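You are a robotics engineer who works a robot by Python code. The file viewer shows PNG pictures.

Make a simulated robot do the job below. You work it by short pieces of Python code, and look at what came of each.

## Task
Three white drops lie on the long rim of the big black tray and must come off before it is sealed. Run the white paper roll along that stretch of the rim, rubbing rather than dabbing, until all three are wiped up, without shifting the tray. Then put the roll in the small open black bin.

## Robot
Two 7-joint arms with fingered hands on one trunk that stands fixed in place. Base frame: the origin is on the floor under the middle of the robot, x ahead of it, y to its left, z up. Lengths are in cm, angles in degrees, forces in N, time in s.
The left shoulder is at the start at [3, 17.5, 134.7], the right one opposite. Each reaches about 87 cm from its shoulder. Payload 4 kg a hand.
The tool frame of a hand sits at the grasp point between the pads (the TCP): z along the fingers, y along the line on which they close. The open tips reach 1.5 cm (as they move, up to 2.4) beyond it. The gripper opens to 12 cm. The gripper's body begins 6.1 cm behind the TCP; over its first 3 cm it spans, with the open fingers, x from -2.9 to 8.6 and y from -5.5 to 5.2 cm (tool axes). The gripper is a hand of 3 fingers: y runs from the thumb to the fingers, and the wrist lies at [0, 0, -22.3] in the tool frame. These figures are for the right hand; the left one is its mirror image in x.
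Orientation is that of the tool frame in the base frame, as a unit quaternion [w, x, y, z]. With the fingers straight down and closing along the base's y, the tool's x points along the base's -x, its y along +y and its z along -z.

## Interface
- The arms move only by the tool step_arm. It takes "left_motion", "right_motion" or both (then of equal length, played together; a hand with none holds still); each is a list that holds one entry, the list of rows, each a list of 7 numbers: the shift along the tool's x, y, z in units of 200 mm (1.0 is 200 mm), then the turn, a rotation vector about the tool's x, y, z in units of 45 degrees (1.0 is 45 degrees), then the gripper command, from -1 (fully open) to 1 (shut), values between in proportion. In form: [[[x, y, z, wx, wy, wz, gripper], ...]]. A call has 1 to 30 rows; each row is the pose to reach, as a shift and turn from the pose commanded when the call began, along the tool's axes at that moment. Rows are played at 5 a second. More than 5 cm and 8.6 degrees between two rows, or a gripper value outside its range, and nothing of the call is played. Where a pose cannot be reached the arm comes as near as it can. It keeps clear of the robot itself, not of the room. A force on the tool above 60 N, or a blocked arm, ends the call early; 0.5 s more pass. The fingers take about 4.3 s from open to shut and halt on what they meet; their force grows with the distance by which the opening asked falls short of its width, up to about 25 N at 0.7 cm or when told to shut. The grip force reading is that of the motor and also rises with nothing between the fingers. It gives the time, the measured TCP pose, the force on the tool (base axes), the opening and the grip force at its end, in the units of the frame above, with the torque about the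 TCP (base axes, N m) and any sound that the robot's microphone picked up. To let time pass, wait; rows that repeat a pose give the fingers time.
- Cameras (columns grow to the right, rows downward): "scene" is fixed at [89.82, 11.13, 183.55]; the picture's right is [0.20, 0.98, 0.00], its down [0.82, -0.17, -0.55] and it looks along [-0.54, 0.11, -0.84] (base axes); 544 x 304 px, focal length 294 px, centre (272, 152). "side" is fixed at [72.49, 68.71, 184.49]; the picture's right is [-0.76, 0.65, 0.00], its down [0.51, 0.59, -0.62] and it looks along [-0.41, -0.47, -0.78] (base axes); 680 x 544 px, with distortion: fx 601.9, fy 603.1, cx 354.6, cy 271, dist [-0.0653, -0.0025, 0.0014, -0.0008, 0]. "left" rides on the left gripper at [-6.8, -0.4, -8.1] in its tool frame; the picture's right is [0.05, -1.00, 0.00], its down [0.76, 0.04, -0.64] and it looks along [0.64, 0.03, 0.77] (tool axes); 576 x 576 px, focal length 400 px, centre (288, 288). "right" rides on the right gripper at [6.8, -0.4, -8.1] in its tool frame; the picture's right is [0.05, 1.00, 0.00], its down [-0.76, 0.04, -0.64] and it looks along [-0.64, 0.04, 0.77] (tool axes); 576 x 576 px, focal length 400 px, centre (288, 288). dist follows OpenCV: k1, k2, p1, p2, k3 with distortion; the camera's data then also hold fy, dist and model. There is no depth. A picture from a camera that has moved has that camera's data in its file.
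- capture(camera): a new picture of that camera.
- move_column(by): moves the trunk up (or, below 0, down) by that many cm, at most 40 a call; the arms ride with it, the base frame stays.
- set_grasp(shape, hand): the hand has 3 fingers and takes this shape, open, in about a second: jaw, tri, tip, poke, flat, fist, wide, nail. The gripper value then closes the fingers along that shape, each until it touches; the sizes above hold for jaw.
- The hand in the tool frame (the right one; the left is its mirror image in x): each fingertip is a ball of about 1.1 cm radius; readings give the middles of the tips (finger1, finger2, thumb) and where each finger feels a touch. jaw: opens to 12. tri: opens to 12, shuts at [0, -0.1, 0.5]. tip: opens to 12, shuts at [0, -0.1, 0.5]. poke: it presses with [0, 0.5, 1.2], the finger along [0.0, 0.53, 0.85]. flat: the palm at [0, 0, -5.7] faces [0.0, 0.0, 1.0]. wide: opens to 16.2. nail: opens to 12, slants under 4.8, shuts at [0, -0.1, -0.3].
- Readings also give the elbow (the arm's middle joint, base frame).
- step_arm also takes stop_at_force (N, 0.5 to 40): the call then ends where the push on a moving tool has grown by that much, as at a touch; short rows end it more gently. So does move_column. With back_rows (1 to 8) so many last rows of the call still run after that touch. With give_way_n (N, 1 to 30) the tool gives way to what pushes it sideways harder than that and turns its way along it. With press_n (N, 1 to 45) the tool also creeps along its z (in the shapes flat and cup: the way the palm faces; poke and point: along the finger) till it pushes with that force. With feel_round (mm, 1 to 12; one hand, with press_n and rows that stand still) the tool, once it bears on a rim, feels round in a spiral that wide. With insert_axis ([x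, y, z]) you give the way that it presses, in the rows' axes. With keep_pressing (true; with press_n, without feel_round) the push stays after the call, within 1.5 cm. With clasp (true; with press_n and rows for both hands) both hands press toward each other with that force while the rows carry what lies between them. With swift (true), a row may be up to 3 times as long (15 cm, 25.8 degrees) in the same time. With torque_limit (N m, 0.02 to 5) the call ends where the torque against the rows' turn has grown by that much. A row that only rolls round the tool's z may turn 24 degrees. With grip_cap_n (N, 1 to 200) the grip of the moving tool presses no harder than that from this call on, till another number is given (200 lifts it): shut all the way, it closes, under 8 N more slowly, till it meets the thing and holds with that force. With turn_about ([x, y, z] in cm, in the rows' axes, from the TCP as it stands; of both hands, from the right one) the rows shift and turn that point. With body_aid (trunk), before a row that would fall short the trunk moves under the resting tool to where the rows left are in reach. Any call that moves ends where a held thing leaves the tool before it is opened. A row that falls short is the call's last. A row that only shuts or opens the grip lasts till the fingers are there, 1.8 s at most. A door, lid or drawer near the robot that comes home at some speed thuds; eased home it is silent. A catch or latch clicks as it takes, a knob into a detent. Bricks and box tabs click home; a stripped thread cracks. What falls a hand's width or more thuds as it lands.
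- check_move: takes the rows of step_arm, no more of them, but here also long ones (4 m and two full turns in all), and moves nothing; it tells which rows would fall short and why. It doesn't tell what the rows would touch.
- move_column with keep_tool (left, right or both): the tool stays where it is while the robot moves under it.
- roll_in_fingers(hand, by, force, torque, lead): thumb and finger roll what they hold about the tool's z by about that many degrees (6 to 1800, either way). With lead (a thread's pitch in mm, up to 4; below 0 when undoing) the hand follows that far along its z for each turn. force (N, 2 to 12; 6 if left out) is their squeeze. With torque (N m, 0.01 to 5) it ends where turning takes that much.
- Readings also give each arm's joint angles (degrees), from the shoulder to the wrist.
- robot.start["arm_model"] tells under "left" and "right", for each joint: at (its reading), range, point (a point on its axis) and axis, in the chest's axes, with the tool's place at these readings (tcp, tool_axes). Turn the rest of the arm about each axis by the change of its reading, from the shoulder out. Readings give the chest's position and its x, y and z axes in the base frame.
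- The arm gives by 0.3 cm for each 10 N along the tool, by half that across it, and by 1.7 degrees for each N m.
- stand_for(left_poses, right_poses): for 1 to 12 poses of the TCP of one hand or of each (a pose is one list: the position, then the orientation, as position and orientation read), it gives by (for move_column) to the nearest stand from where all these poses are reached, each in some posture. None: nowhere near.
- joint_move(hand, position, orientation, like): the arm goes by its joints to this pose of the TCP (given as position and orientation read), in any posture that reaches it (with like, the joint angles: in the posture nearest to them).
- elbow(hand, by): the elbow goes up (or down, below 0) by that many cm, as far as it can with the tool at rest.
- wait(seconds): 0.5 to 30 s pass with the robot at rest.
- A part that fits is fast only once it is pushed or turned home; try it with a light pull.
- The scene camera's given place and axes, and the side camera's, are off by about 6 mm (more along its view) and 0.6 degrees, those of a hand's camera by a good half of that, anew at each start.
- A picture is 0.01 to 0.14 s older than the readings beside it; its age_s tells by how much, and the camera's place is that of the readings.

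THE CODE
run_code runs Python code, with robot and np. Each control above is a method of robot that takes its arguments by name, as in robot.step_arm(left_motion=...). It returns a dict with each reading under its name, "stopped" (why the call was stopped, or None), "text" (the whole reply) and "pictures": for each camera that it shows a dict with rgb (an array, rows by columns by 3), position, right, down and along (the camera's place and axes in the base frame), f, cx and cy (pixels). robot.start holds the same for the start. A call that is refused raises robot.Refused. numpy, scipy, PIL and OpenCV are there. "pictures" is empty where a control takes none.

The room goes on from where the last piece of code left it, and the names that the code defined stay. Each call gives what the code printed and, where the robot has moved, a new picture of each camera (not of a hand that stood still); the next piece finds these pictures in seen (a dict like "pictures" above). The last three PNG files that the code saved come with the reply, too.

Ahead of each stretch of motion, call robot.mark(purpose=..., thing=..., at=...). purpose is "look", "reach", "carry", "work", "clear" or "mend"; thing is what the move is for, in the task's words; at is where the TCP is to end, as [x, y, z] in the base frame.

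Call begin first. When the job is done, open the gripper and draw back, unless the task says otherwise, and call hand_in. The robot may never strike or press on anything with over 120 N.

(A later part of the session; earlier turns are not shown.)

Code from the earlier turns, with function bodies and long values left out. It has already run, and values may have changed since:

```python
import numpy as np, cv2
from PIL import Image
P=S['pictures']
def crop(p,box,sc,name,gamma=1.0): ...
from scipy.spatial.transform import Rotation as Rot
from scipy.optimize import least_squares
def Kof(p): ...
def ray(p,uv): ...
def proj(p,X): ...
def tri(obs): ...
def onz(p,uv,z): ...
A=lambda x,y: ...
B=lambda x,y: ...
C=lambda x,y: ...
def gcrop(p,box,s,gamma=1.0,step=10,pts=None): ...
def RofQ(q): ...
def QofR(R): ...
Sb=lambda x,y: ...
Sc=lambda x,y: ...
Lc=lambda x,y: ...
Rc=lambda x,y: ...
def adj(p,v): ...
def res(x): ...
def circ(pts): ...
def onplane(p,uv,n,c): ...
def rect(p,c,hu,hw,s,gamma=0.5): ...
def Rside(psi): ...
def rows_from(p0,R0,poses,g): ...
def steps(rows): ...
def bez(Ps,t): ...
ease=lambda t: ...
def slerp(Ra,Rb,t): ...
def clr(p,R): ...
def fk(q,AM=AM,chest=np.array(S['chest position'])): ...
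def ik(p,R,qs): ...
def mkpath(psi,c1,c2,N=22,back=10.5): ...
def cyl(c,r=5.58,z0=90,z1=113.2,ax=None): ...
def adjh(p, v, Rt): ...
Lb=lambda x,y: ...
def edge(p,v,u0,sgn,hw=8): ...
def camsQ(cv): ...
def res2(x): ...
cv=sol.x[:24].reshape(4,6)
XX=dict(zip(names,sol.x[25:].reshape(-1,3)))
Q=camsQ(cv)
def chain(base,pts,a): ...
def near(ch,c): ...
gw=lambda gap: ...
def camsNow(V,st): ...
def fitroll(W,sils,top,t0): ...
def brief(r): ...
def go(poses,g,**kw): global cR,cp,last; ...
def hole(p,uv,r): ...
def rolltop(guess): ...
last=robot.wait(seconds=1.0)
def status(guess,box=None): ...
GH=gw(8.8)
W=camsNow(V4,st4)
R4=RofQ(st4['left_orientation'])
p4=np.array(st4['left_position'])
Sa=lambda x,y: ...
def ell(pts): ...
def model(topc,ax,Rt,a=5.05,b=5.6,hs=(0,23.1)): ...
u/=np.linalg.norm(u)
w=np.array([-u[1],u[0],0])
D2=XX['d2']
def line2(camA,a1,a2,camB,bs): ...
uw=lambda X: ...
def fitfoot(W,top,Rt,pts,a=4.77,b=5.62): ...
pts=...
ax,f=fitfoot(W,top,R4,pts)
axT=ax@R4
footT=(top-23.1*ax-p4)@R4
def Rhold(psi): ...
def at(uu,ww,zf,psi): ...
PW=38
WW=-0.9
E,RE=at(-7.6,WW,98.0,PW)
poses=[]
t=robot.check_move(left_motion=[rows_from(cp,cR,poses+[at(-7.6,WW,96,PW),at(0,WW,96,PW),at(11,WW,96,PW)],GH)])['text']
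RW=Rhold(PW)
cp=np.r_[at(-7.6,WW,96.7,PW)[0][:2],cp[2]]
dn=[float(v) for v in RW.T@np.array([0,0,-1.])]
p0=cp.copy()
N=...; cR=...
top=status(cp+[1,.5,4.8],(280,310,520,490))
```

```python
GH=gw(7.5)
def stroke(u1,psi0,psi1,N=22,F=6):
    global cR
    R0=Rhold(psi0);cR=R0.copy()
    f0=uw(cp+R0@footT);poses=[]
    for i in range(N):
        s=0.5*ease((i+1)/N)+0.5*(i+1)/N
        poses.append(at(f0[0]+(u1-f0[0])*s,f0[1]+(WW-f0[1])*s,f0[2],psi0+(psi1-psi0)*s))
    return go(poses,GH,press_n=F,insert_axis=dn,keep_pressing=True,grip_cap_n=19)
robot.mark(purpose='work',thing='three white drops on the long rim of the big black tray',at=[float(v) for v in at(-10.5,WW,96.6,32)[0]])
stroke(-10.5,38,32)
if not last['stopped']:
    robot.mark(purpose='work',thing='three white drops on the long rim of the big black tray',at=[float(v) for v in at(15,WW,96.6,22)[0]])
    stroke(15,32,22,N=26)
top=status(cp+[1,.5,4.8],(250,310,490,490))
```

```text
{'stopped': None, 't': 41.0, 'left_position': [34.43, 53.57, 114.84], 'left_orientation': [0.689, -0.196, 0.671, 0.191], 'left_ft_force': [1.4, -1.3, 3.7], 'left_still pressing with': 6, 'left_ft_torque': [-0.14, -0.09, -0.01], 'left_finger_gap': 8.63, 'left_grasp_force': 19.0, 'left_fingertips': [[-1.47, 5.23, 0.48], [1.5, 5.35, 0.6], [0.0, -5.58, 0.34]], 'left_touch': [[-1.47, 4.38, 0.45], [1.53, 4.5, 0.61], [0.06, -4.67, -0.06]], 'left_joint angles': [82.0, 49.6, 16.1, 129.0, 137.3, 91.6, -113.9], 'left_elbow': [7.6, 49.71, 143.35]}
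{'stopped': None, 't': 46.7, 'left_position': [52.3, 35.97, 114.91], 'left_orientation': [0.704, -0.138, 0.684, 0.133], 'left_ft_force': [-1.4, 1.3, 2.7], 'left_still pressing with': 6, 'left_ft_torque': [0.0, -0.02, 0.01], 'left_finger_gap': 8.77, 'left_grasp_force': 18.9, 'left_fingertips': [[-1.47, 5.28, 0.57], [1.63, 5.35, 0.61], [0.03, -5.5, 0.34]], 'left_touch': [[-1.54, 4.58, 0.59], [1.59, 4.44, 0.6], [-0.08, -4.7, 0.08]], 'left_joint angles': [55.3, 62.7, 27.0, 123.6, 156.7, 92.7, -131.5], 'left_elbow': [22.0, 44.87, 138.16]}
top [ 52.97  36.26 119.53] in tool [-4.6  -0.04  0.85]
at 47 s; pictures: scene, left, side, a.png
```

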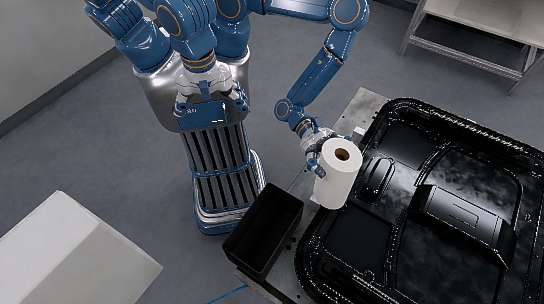

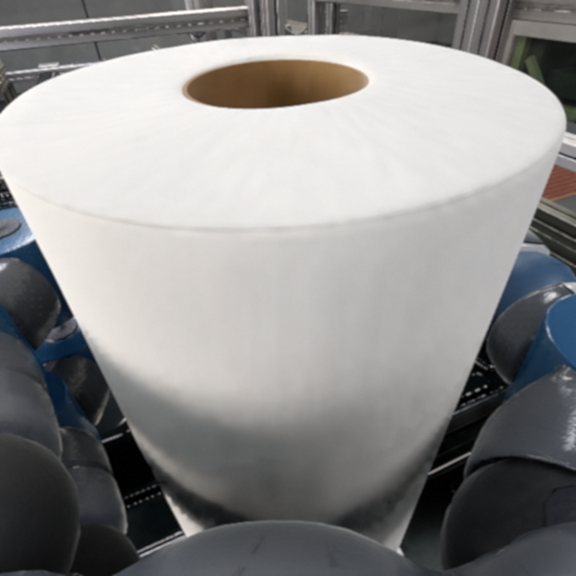

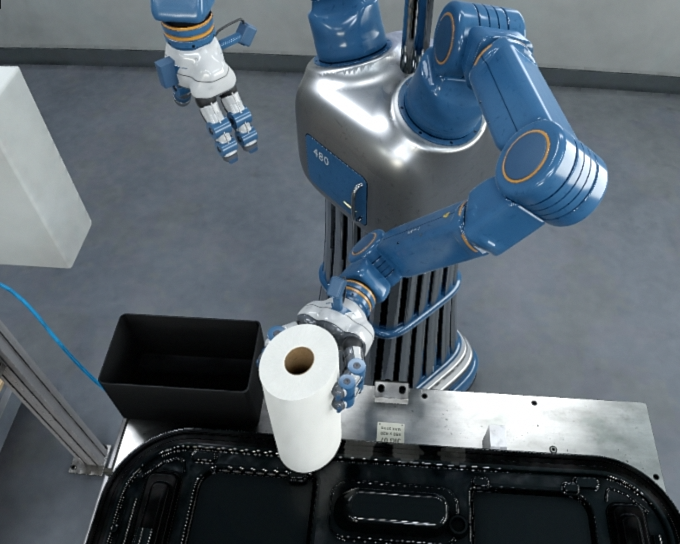

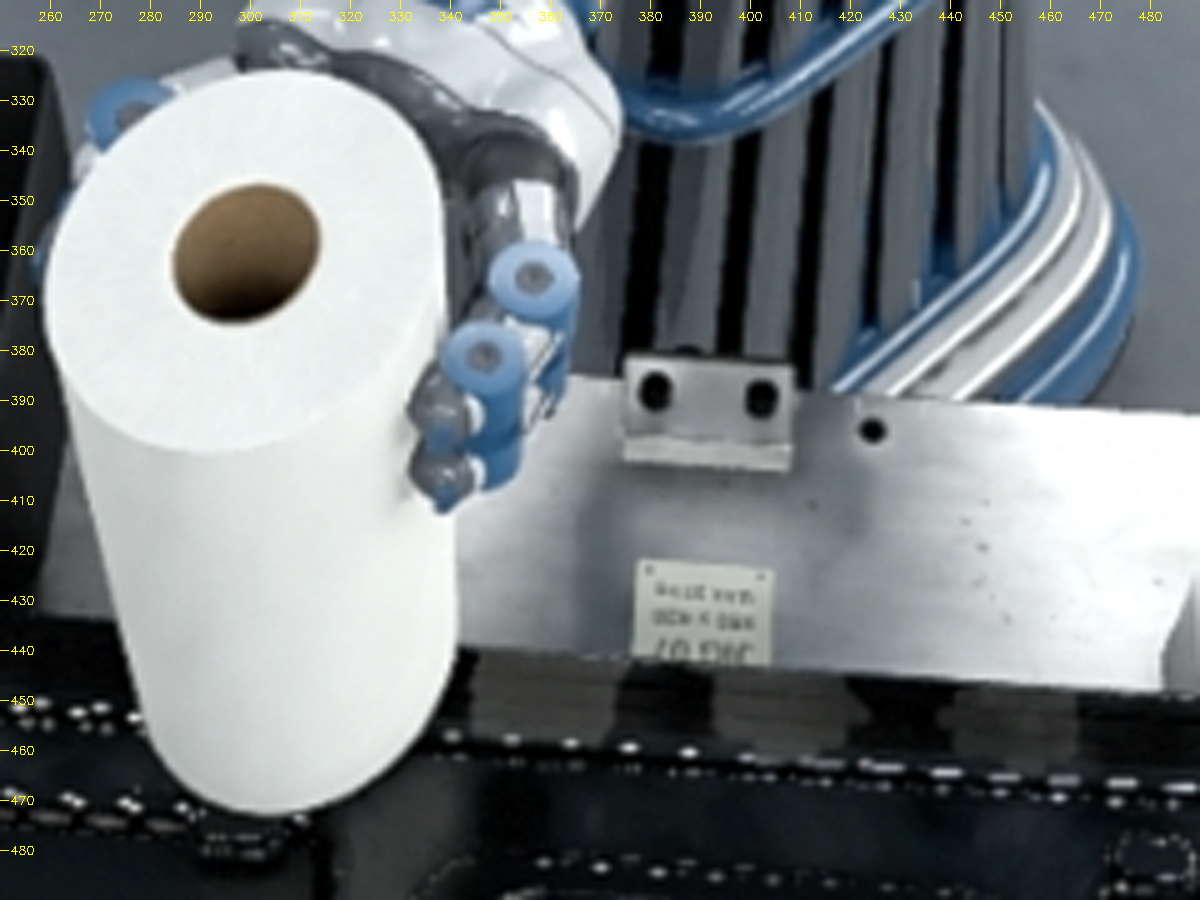

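```python
def profile(p):
    q=adj(p,cv[1]);out=[]
    for uu in(-11,-7,-3.5,0,3.5,7):
        X=np.array([D2+(uu+a)*u+b*w for a in np.linspace(-.6,.6,7) for b in np.linspace(-.5,.8,7)])
        uv=proj(q,X).astype(int);out.append(round(float(p['rgb'][uv[:,1],uv[:,0]].mean()),1))
    return out
before=seen['side'];print(profile(P['side']),profile(before))
robot.mark(purpose='work',thing='three white drops on the long rim of the big black tray',at=[float(v) for v in at(-13,WW,96.6,22)[0]])
stroke(-13,22,22,N=24,F=8)
if not last['stopped']:
    robot.mark(purpose='work',thing='three white drops on the long rim of the big black tray',at=[float(v) for v in at(15,WW,96.6,22)[0]])
    stroke(15,22,22,N=24,F=8)
top=status(cp+[1,.5,4.8],(250,310,490,490))
now=robot.capture(camera='side')['pictures']['side'];print(profile(now))
Image.fromarray(np.vstack([rect(adj(p,cv[1]),D2,22,5,28,0.5) for p in(P['side'],before,now)])).save('b.png')
```

```text
[6.0, 223.0, 4.3, 220.2, 7.4, 222.7] [6.0, 34.8, 3.1, 44.3, 5.5, 47.8]
{'stopped': None, 't': 52.0, 'left_position': [32.64, 55.54, 114.87], 'left_orientation': [0.703, -0.136, 0.685, 0.132], 'left_ft_force': [1.0, -1.1, 6.5], 'left_still pressing with': 8, 'left_ft_torque': [-0.07, -0.12, -0.01], 'left_finger_gap': 8.74, 'left_grasp_force': 19.3, 'left_fingertips': [[-1.53, 5.27, 0.44], [1.54, 5.29, 0.6], [-0.02, -5.58, 0.28]], 'left_touch': [[-1.52, 4.34, 0.48], [1.52, 4.46, 0.62], [0.05, -4.7, 0.13]], 'left_joint angles': [81.3, 46.7, 6.6, 122.3, 123.4, 88.5, -101.4], 'left_elbow': [7.46, 49.05, 144.88]}
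{'stopped': None, 't': 57.2, 'left_position': [52.29, 35.98, 114.96], 'left_orientation': [0.702, -0.135, 0.686, 0.134], 'left_ft_force': [-0.9, 1.1, 7.0], 'left_still pressing with': 8, 'left_ft_torque': [0.11, 0.08, 0.06], 'left_finger_gap': 8.72, 'left_grasp_force': 19.1, 'left_fingertips': [[-1.55, 5.33, 0.37], [1.52, 5.39, 0.57], [-0.04, -5.58, 0.33]], 'left_touch': [[-1.49, 4.53, 0.46], [1.55, 4.59, 0.62], [0.04, -4.53, 0.03]], 'left_joint angles': [52.4, 61.3, 23.9, 123.6, 158.4, 93.6, -128.9], 'left_elbow': [22.63, 43.84, 139.05]}
top [ 52.95  36.31 119.58] in tool [-4.6   0.03  0.84]
[6.4, 9.4, 3.0, 17.0, 5.5, 13.2]
at 57 s; pictures: scene, left, side, a.png, b.png
```

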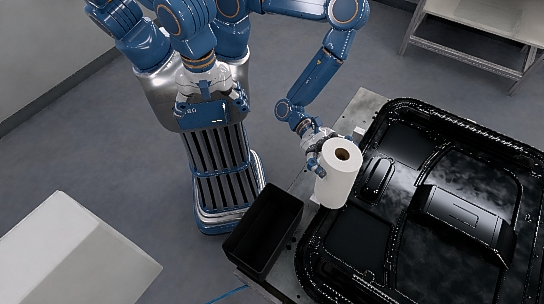

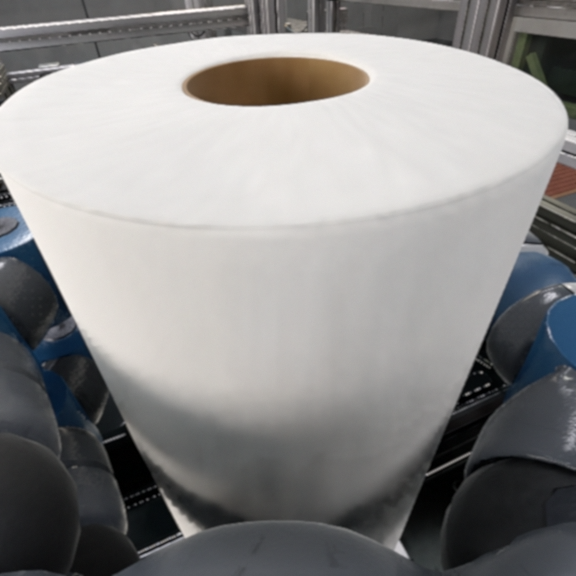

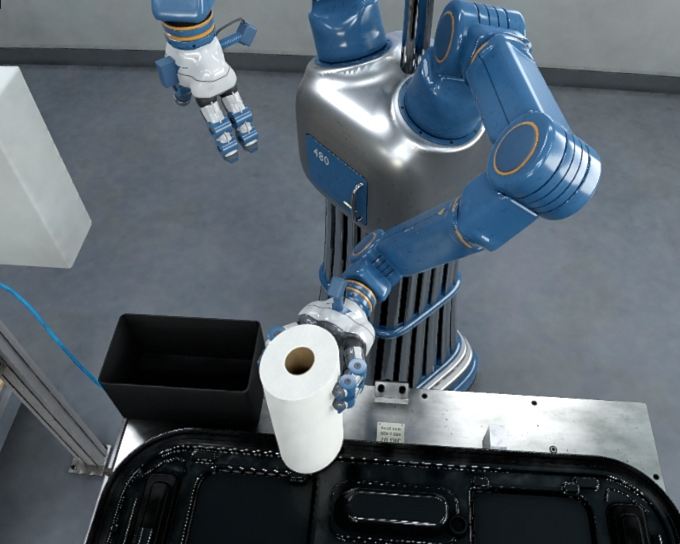

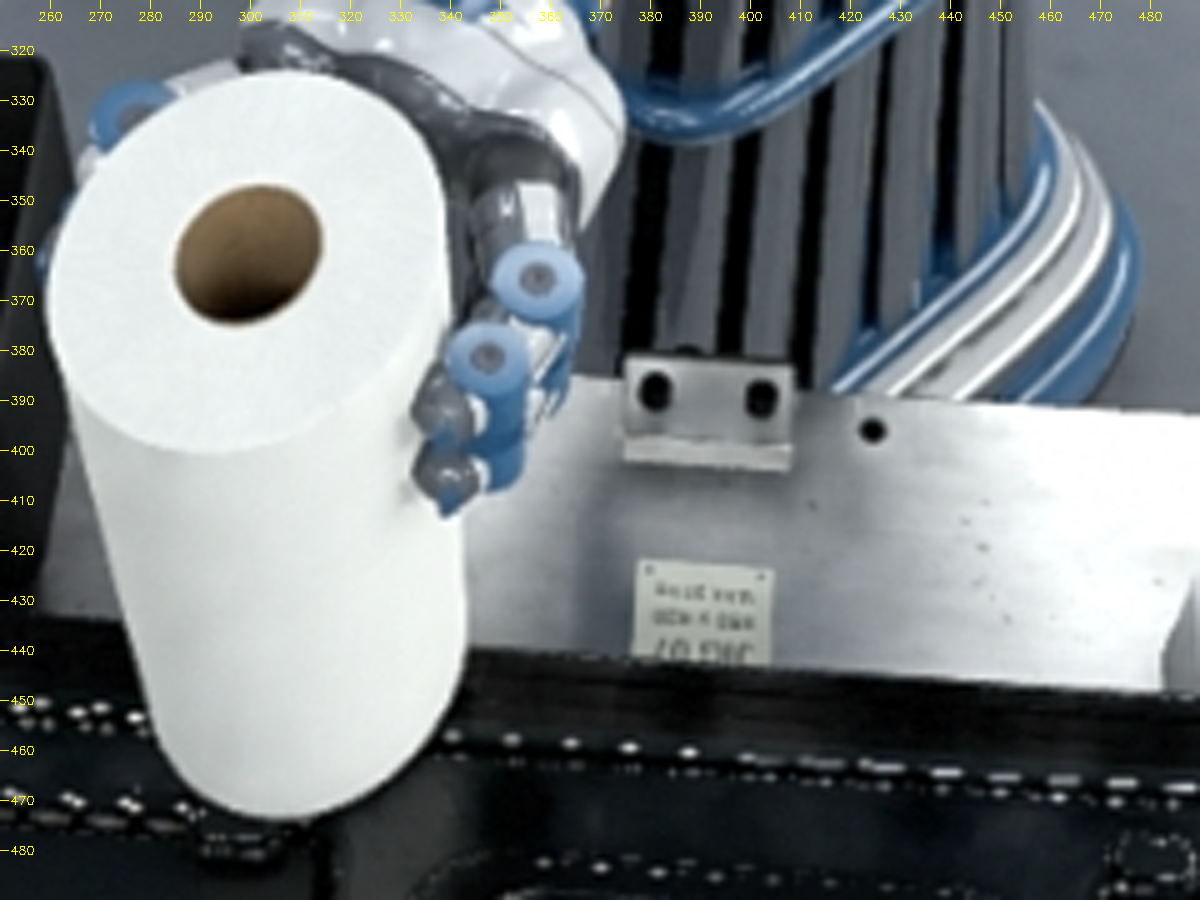

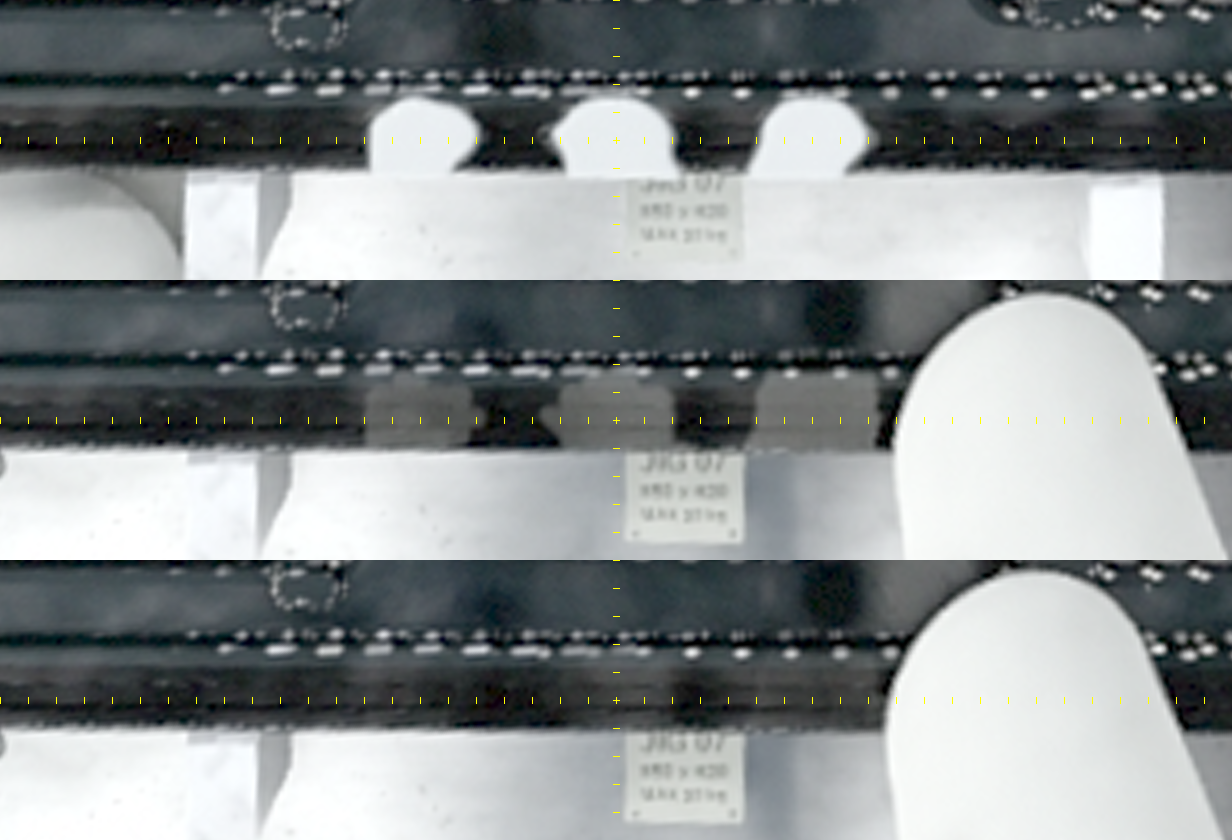

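```python
def avgcap(cam,n=6):
    ps=[robot.capture(camera=cam)['pictures'][cam] for _ in range(n)]
    p=dict(ps[0]);p['rgb']=np.mean([q['rgb'] for q in ps],0);return p
def boost(p,k=5):
    q=dict(p);q['rgb']=np.clip(p['rgb'].astype(float)*k,0,255);return q
ns,nc=avgcap('side'),avgcap('scene')
Image.fromarray(np.vstack([rect(adj(boost(p),c_),D2,22,4,28,0.7) for p,c_ in((P['side'],cv[1]),(ns,cv[1]),(P['scene'],cv[0]),(nc,cv[0]))])).save('b.png')
print(profile(ns))
```

```text
[6.5, 9.3, 3.0, 17.2, 5.5, 13.3]
at 57 s; pictures: b.png
```

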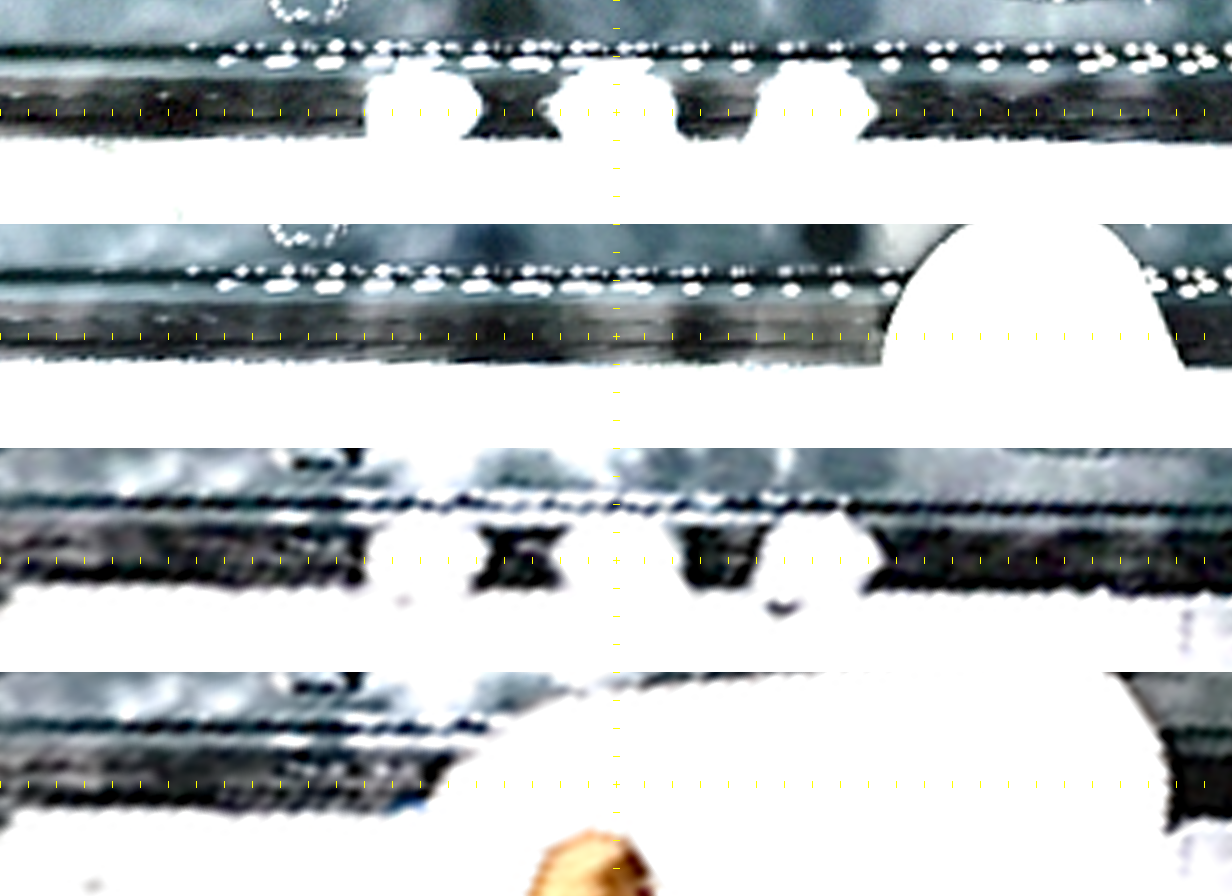

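```python
prev=ns
robot.mark(purpose='work',thing='three white drops on the long rim of the big black tray',at=[float(v) for v in at(-13,WW,96.6,22)[0]])
stroke(-13,22,22,N=24,F=8)
if not last['stopped']:
    robot.mark(purpose='work',thing='three white drops on the long rim of the big black tray',at=[float(v) for v in at(16,WW,96.6,22)[0]])
    stroke(16,22,22,N=25,F=8)
top=status(cp+[1,.5,4.8]);st5=last
ns,nc=avgcap('side',3),avgcap('scene',3);print(profile(ns))
Image.fromarray(np.vstack([rect(adj(boost(p),cv[1]),D2,22,4,28,0.7) for p in(P['side'],prev,ns)])).save('a.png')
R5=RofQ(st5['left_orientation']);p5=np.array(st5['left_position'])
M=model(top,np.array([0,0,1.]),R5,4.72,5.62)
rr=robot.capture(camera='right')['pictures']['right'];W['right']=adj(rr,cv[3])
Image.fromarray(np.hstack([gcrop(ns,(240,315,350,485),6,0.9,10,pts=proj(W['side'],M)),gcrop(nc,(300,130,368,215),12,0.9,10,pts=proj(W['scene'],M))])).save('b.png')
Image.fromarray(gcrop(rr,(220,0,576,356),3,0.6,20,pts=proj(W['right'],np.vstack([M]+[XX['bin%d'%i] for i in(1,2,3,4)])))).save('c.png')
```

```text
{'stopped': None, 't': 62.5, 'left_position': [32.75, 55.26, 114.93], 'left_orientation': [0.703, -0.135, 0.686, 0.13], 'left_ft_force': [2.8, -2.7, 6.7], 'left_still pressing with': 8, 'left_ft_torque': [-0.11, -0.11, -0.06], 'left_finger_gap': 8.83, 'left_grasp_force': 18.9, 'left_fingertips': [[-1.44, 5.16, 0.4], [1.55, 5.28, 0.59], [-0.02, -5.58, 0.4]], 'left_touch': [[-1.55, 4.33, 0.53], [1.54, 4.57, 0.61], [-0.03, -4.83, -0.06]], 'left_joint angles': [77.9, 46.5, 2.9, 122.4, 124.7, 90.6, -100.1], 'left_elbow': [8.93, 48.87, 144.75]}
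{'stopped': None, 't': 67.9, 'left_position': [53.13, 35.55, 114.72], 'left_orientation': [0.702, -0.136, 0.686, 0.136], 'left_ft_force': [-2.0, 1.5, 6.9], 'left_still pressing with': 8, 'left_ft_torque': [0.05, 0.07, 0.04], 'left_finger_gap': 8.75, 'left_grasp_force': 18.8, 'left_fingertips': [[-1.44, 5.16, 0.4], [1.55, 5.28, 0.59], [-0.04, -5.53, 0.44]], 'left_touch': [[-1.53, 4.41, 0.45], [1.42, 4.53, 0.61], [-0.04, -4.7, 0.14]], 'left_joint angles': [48.9, 60.9, 21.6, 122.7, 160.7, 94.3, -127.0], 'left_elbow': [24.42, 42.71, 139.76]}
top [ 53.68  35.81 119.62] in tool [-4.89  0.01  0.72]
[6.7, 4.9, 3.1, 9.6, 5.1, 5.5]
at 68 s; pictures: scene, left, side, a.png, b.png, c.png
```

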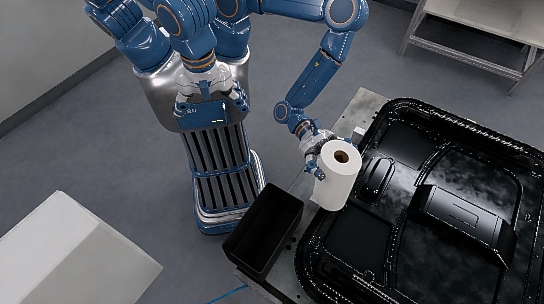

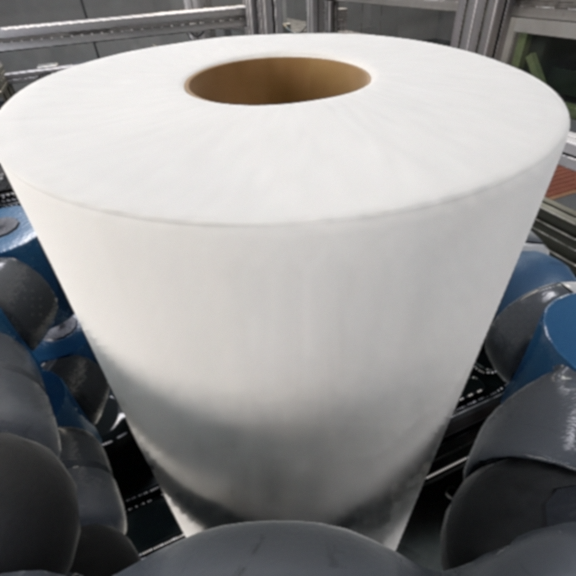

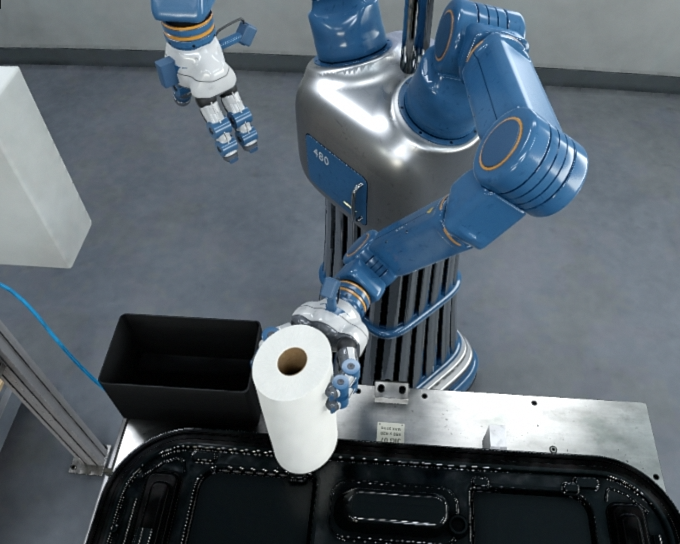

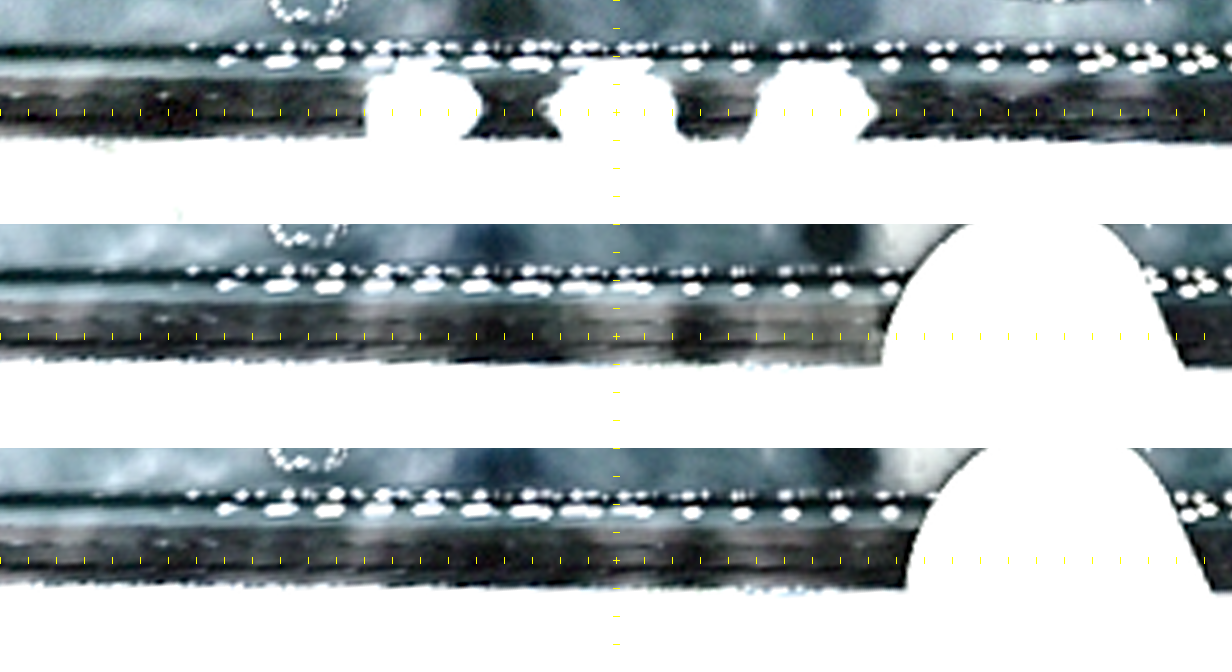

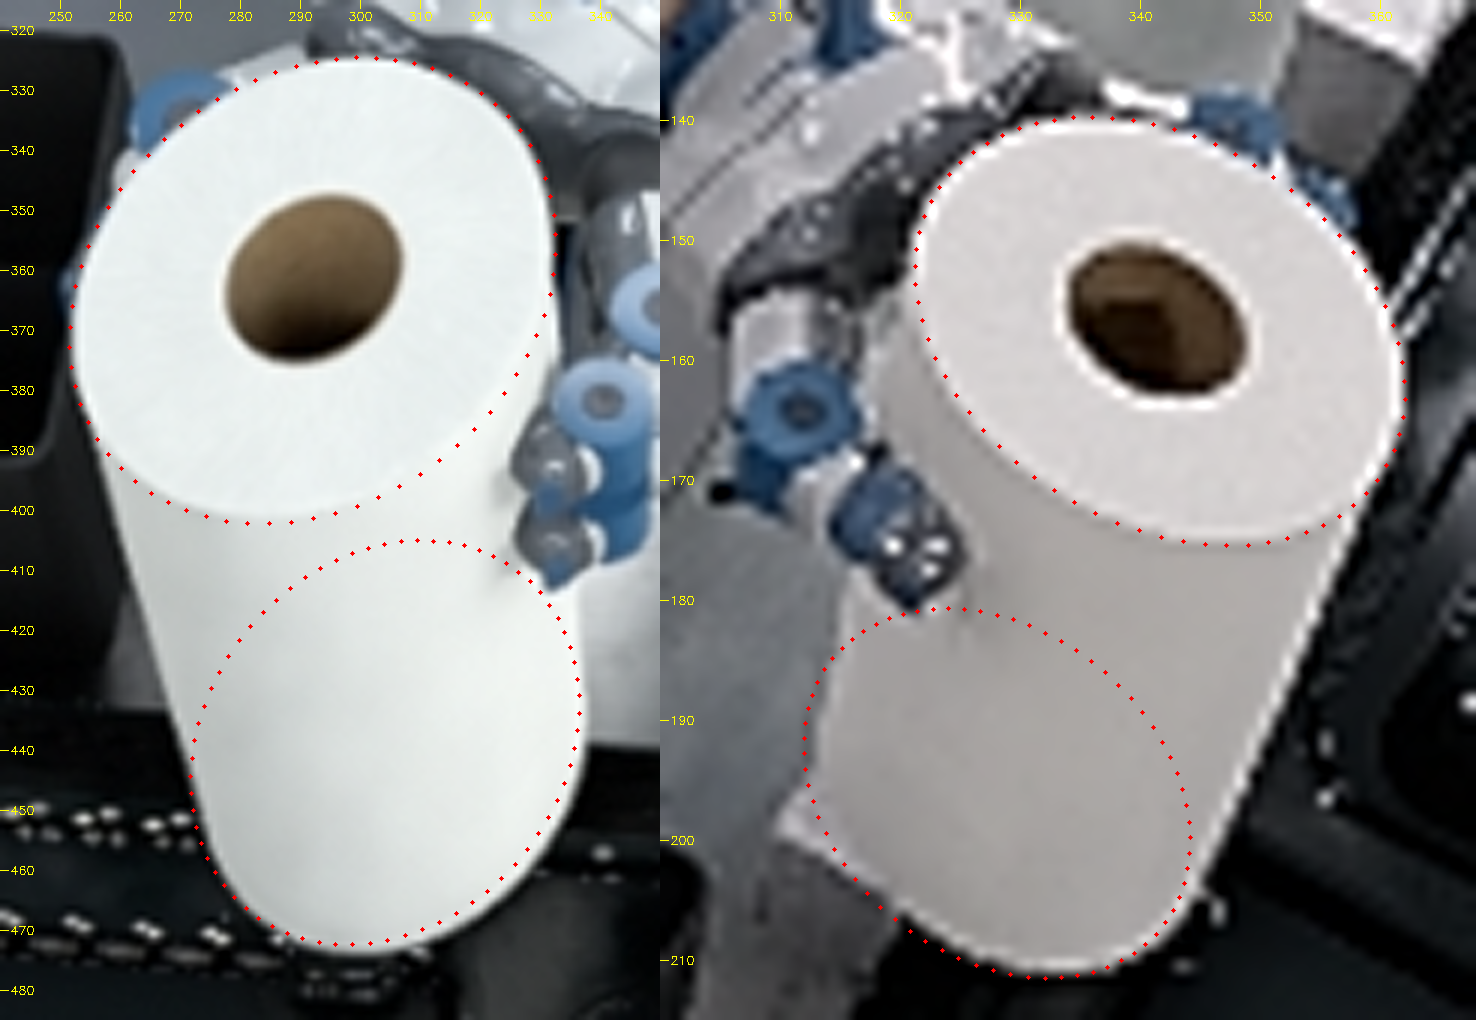

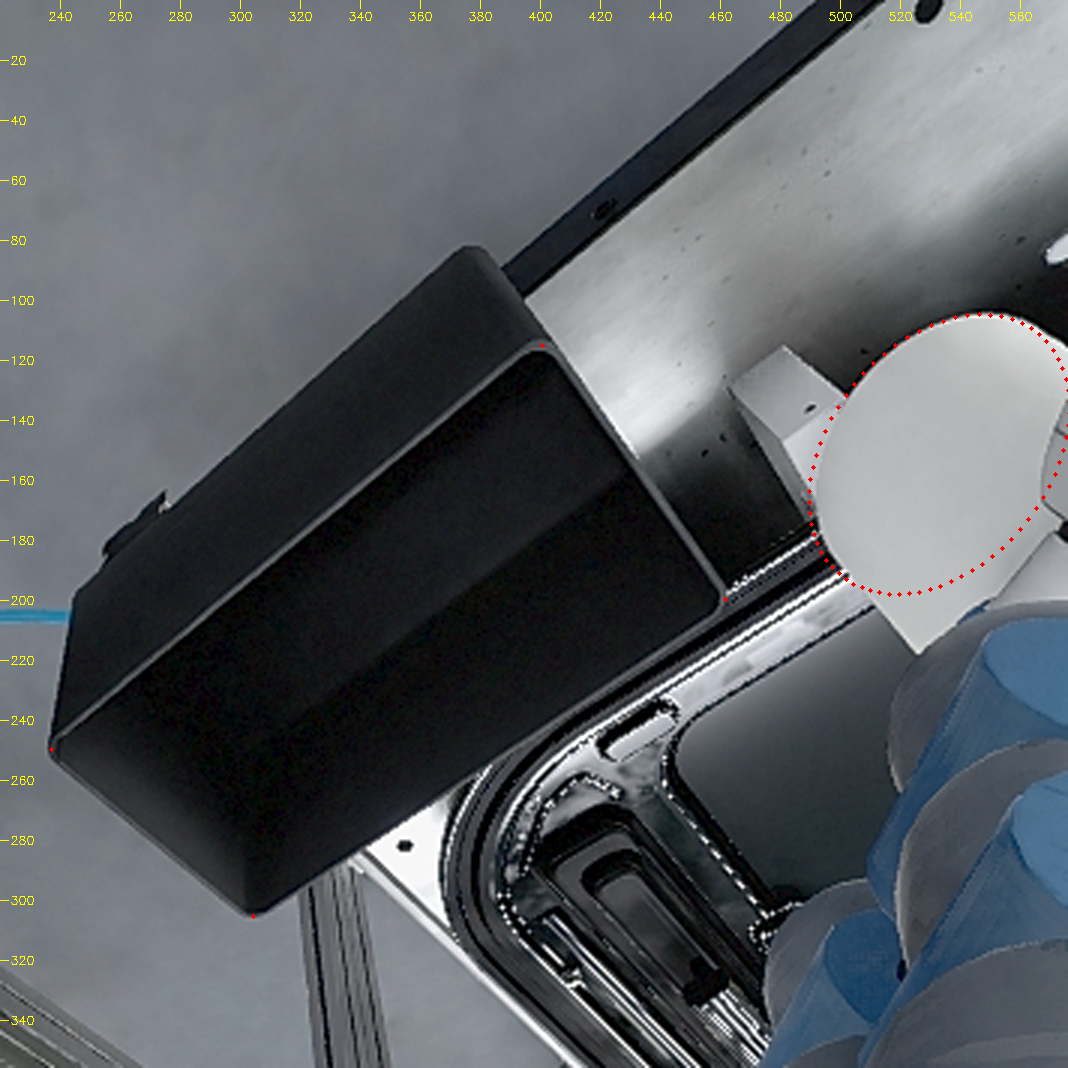

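```python
pts=[('side',(240+x/6,315+y/6)) for x,y in[(210,850),(250,912),(355,956),(470,925),(560,830),(588,720)]]+[('scene',(300+(x-660)/12,130+y/12)) for x,y in[(850,880),(950,950),(1050,978),(1150,950)]]+[('right',(220+x/3,y/3)) for x,y in[(813,505),(845,398),(900,340),(985,311),(1040,323),(835,565)]]
ax,f=fitfoot(W,top,R5,pts,4.68,5.6);print(ax,f)
axT=ax@R5;footT=(top-23.0*ax-p5)@R5;print(axT,footT)
bc=np.mean([XX['bin%d'%i] for i in(1,2,3,4)],0)
bu=XX['bin3']+XX['bin4']-XX['bin1']-XX['bin2'];bu[2]=0;bu/=np.linalg.norm(bu);bw=np.array([-bu[1],bu[0],0])
tgt=bc-1.0*bu;tu,tw,_=uw(tgt);PB=-25
E,RE=at(tu,tw,103.8,PB)
N=19;poses=[]
for i in range(N):
    t=(i+1)/N
    s=ease(np.clip((t-.27)/.73,0,1));h=ease(min(t/.45,1))
    p=cp+(E-cp)*s;p[2]=cp[2]+(E[2]+1.2-cp[2])*h-1.2*ease(np.clip((t-.7)/.3,0,1))
    poses.append((p,slerp(cR,RE,ease(np.clip((t-.1)/.9,0,1)))))
print([uw(p+R@footT).round(1).tolist() for p,R in poses],steps(rows_from(cp,cR,poses,GH)))
Fp=at(tu,tw,89.8,PB)
t=robot.check_move(left_motion=[rows_from(cp,cR,poses+[Fp,(Fp[0]-RE[:,2]*10+[0,0,6],RE)],GH)])['text'];print(t)
if t.startswith('every row'):
    robot.mark(purpose='carry',thing='white paper roll',at=[float(v) for v in at(tu,tw,90.1,PB)[0]])
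    go(poses,GH);st6=last
    top=status(cp+[.7,-.3,4.8])
    R6=RofQ(st6['left_orientation']);p6=np.array(st6['left_position'])
    M=model(top,np.array([0,0,1.]),R6,4.68,5.6)
    ns,nc=avgcap('side',1),avgcap('scene',1);rr=robot.capture(camera='right')['pictures']['right'];W['right']=adj(rr,cv[3])
    Image.fromarray(np.hstack([gcrop(ns,(60,200,280,420),4,0.7,20,pts=proj(W['side'],M)),gcrop(nc,(210,125,320,285),5.5,0.7,20,pts=proj(W['scene'],M))])).save('b.png')
    Image.fromarray(gcrop(rr,(220,80,576,436),3,0.6,20,pts=proj(W['right'],np.vstack([M]+[XX['bin%d'%i] for i in(1,2,3,4)])))).save('c.png')
    print('top rel. bin',(top-bc)@bu,(top-bc)@bw,profile(ns))
```

```text
[ 0.00108474 -0.01026281  0.99994675] [-0.03  0.01  0.16  0.29  0.28  0.11  0.4   0.08  0.1   0.12  0.11  0.16
  0.19  0.11  0.18  0.08]
[-0.99971143 -0.01426325  0.01932929] [18.10795743  0.33994654  0.27150775]
[[15.4, -1.0, 96.9], [15.4, -1.0, 97.8], [15.4, -1.0, 99.0], [15.5, -1.0, 100.4], [15.5, -1.0, 101.9], [15.8, -1.1, 103.2], [16.5, -1.5, 104.3], [17.7, -2.1, 104.9], [19.3, -3.0, 105.0], [21.1, -3.9, 105.0], [23.1, -5.0, 105.0], [25.2, -6.1, 105.0], [27.3, -7.2, 105.0], [29.3, -8.3, 105.0], [31.2, -9.3, 104.7], [32.7, -10.2, 104.4], [34.0, -10.8, 104.1], [34.8, -11.3, 103.9], [35.1, -11.4, 103.8]] (np.float64(2.32), np.float64(4.13))
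every row is in reach
left fingertips at the last pose, as now bent (base frame): [[53.0, 23.7, 115.1], [53.3, 23.7, 112.1], [48.5, 14.0, 113.8]]
{'stopped': None, 't': 72.0, 'left_position': [59.5, 14.91, 121.91], 'left_orientation': [0.696, 0.143, 0.685, -0.162], 'left_ft_force': [-0.4, 0.8, -1.7], 'left_ft_torque': [-0.01, 0.02, 0.02], 'left_finger_gap': 8.7, 'left_grasp_force': 18.5, 'left_fingertips': [[-1.44, 5.16, 0.4], [1.56, 5.32, 0.61], [-0.04, -5.53, 0.44]], 'left_touch': [[-1.37, 4.38, 0.49], [1.55, 4.49, 0.56], [0.04, -4.76, 0.1]], 'left_joint angles': [41.8, 54.4, 29.6, 118.1, 132.9, 57.8, -115.1], 'left_elbow': [25.79, 40.21, 144.36]}
top [ 60.01  14.6  126.5 ] in tool [-4.57 -0.17  0.69]
top rel. bin -1.0284903408148207 -0.2905681853255348 [7.1, 5.7, 4.1, 10.6, 5.0, 5.0]
at 72 s; pictures: scene, left, side, b.png, c.png
```

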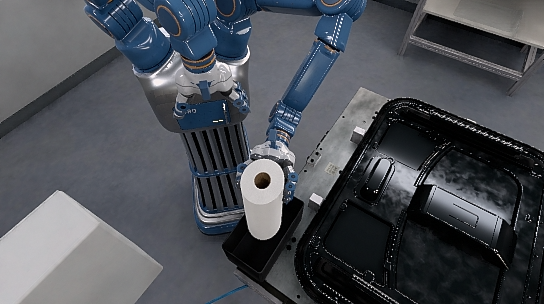

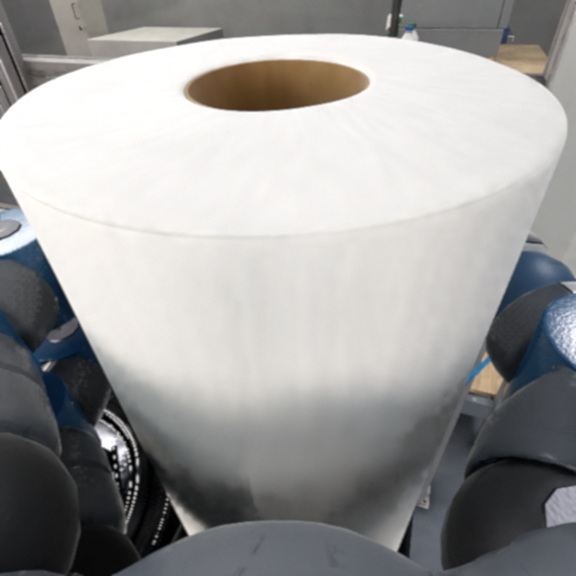

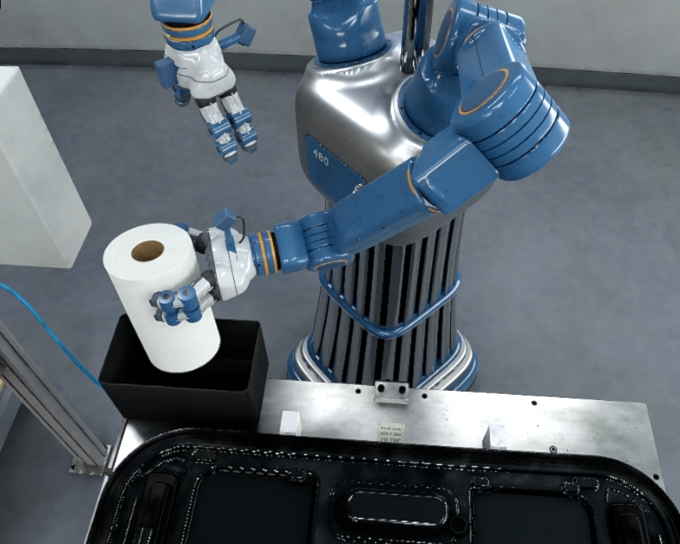

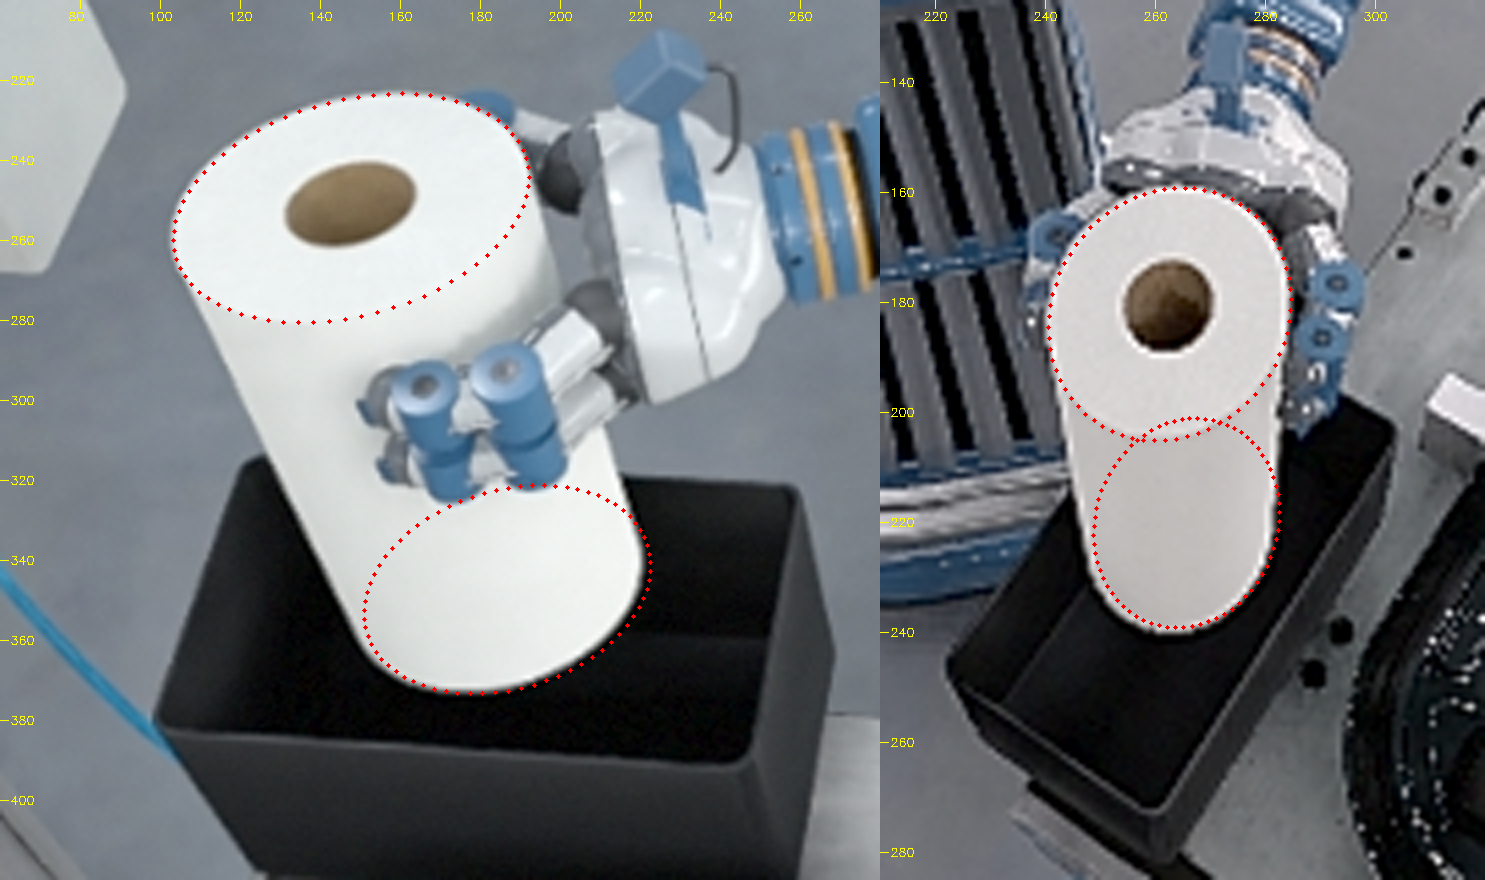

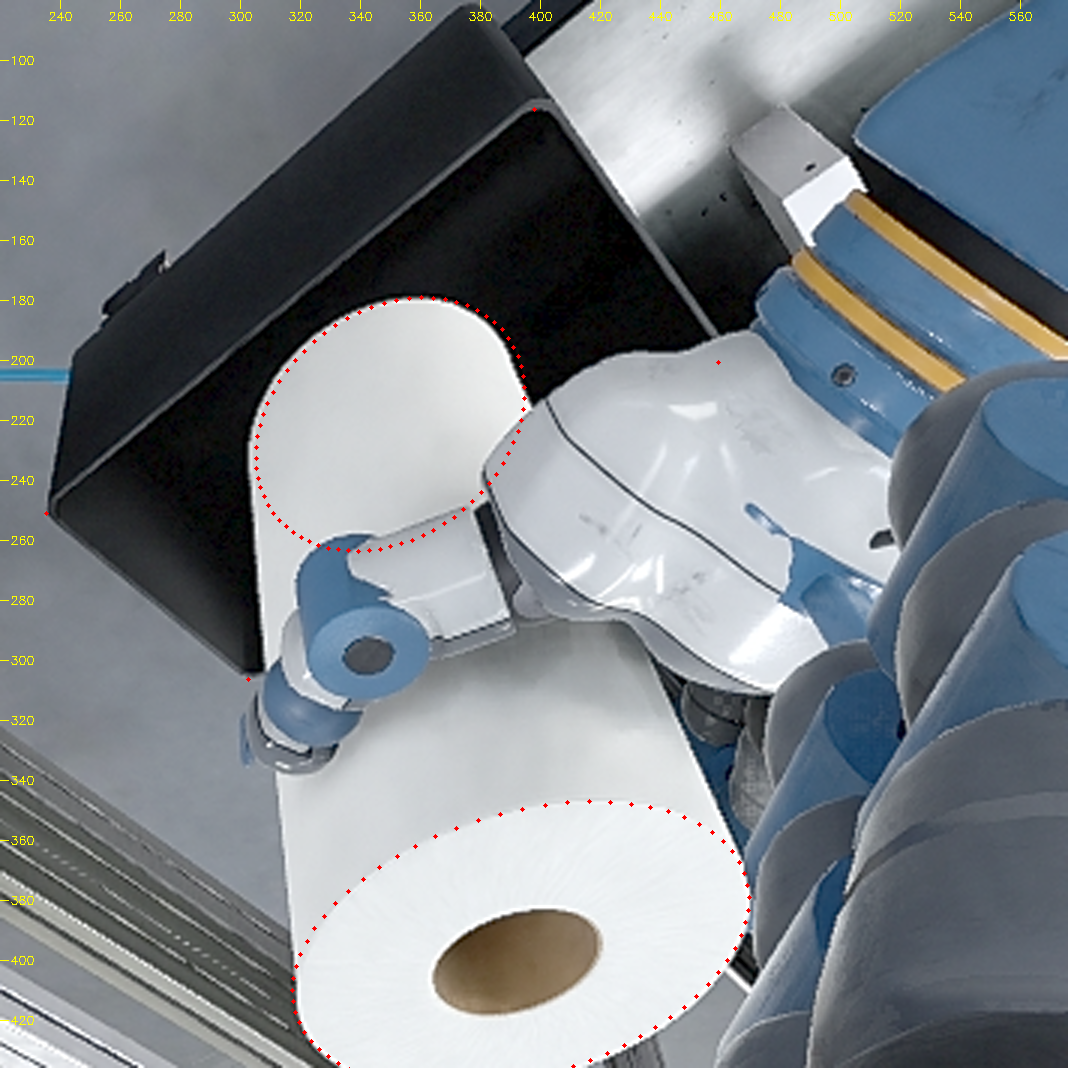

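```python
s0=cp.copy()
dz=list(np.arange(.5,12.6,.5))+[12.85,13.15,13.45,13.75,14.05]
poses=[(s0+bw*0.35*min(d/1.0,1)-[0,0,d],RE) for d in dz]
go(poses,GH,stop_at_force=2.5)
print('sank',s0[2]-last['left_position'][2])
top=status(cp+[.7,-.3,4.6],(80,260,300,440));print('top rel. bin',(top-bc)@bu,(top-bc)@bw)
```

```text
{'stopped': "stopped in row 30 (left hand): the force on the tool changed by as much as was asked; the commanded pose now lies on the row's line, as far along as the tool got", 't': 78.5, 'left_position': [59.77, 15.18, 108.56], 'left_orientation': [0.695, 0.142, 0.685, -0.162], 'left_ft_force': [0.4, 0.9, -1.2], 'left_ft_torque': [-0.04, 0.02, 0.0], 'left_finger_gap': 8.65, 'left_grasp_force': 18.6, 'left_fingertips': [[-1.65, 5.24, 0.49], [1.51, 5.31, 0.64], [-0.04, -5.53, 0.44]], 'left_touch': [[-1.51, 4.36, 0.54], [1.44, 4.41, 0.61], [-0.03, -4.65, 0.1]], 'left_joint angles': [42.3, 74.3, 22.2, 102.7, 121.6, 62.3, -114.5], 'left_elbow': [28.35, 39.41, 132.82], 'stopped in row 30 (left hand)': "the force on the tool changed by as much as was asked; the commanded pose now lies on the row's line, as far along as the tool got"}
sank 13.342333704915049
top [ 60.29  14.73 113.07] in tool [-4.49 -0.3   0.75]
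top rel. bin -0.9183100257867541 -0.002192912147828262
at 79 s; pictures: scene, left, side, a.png
```

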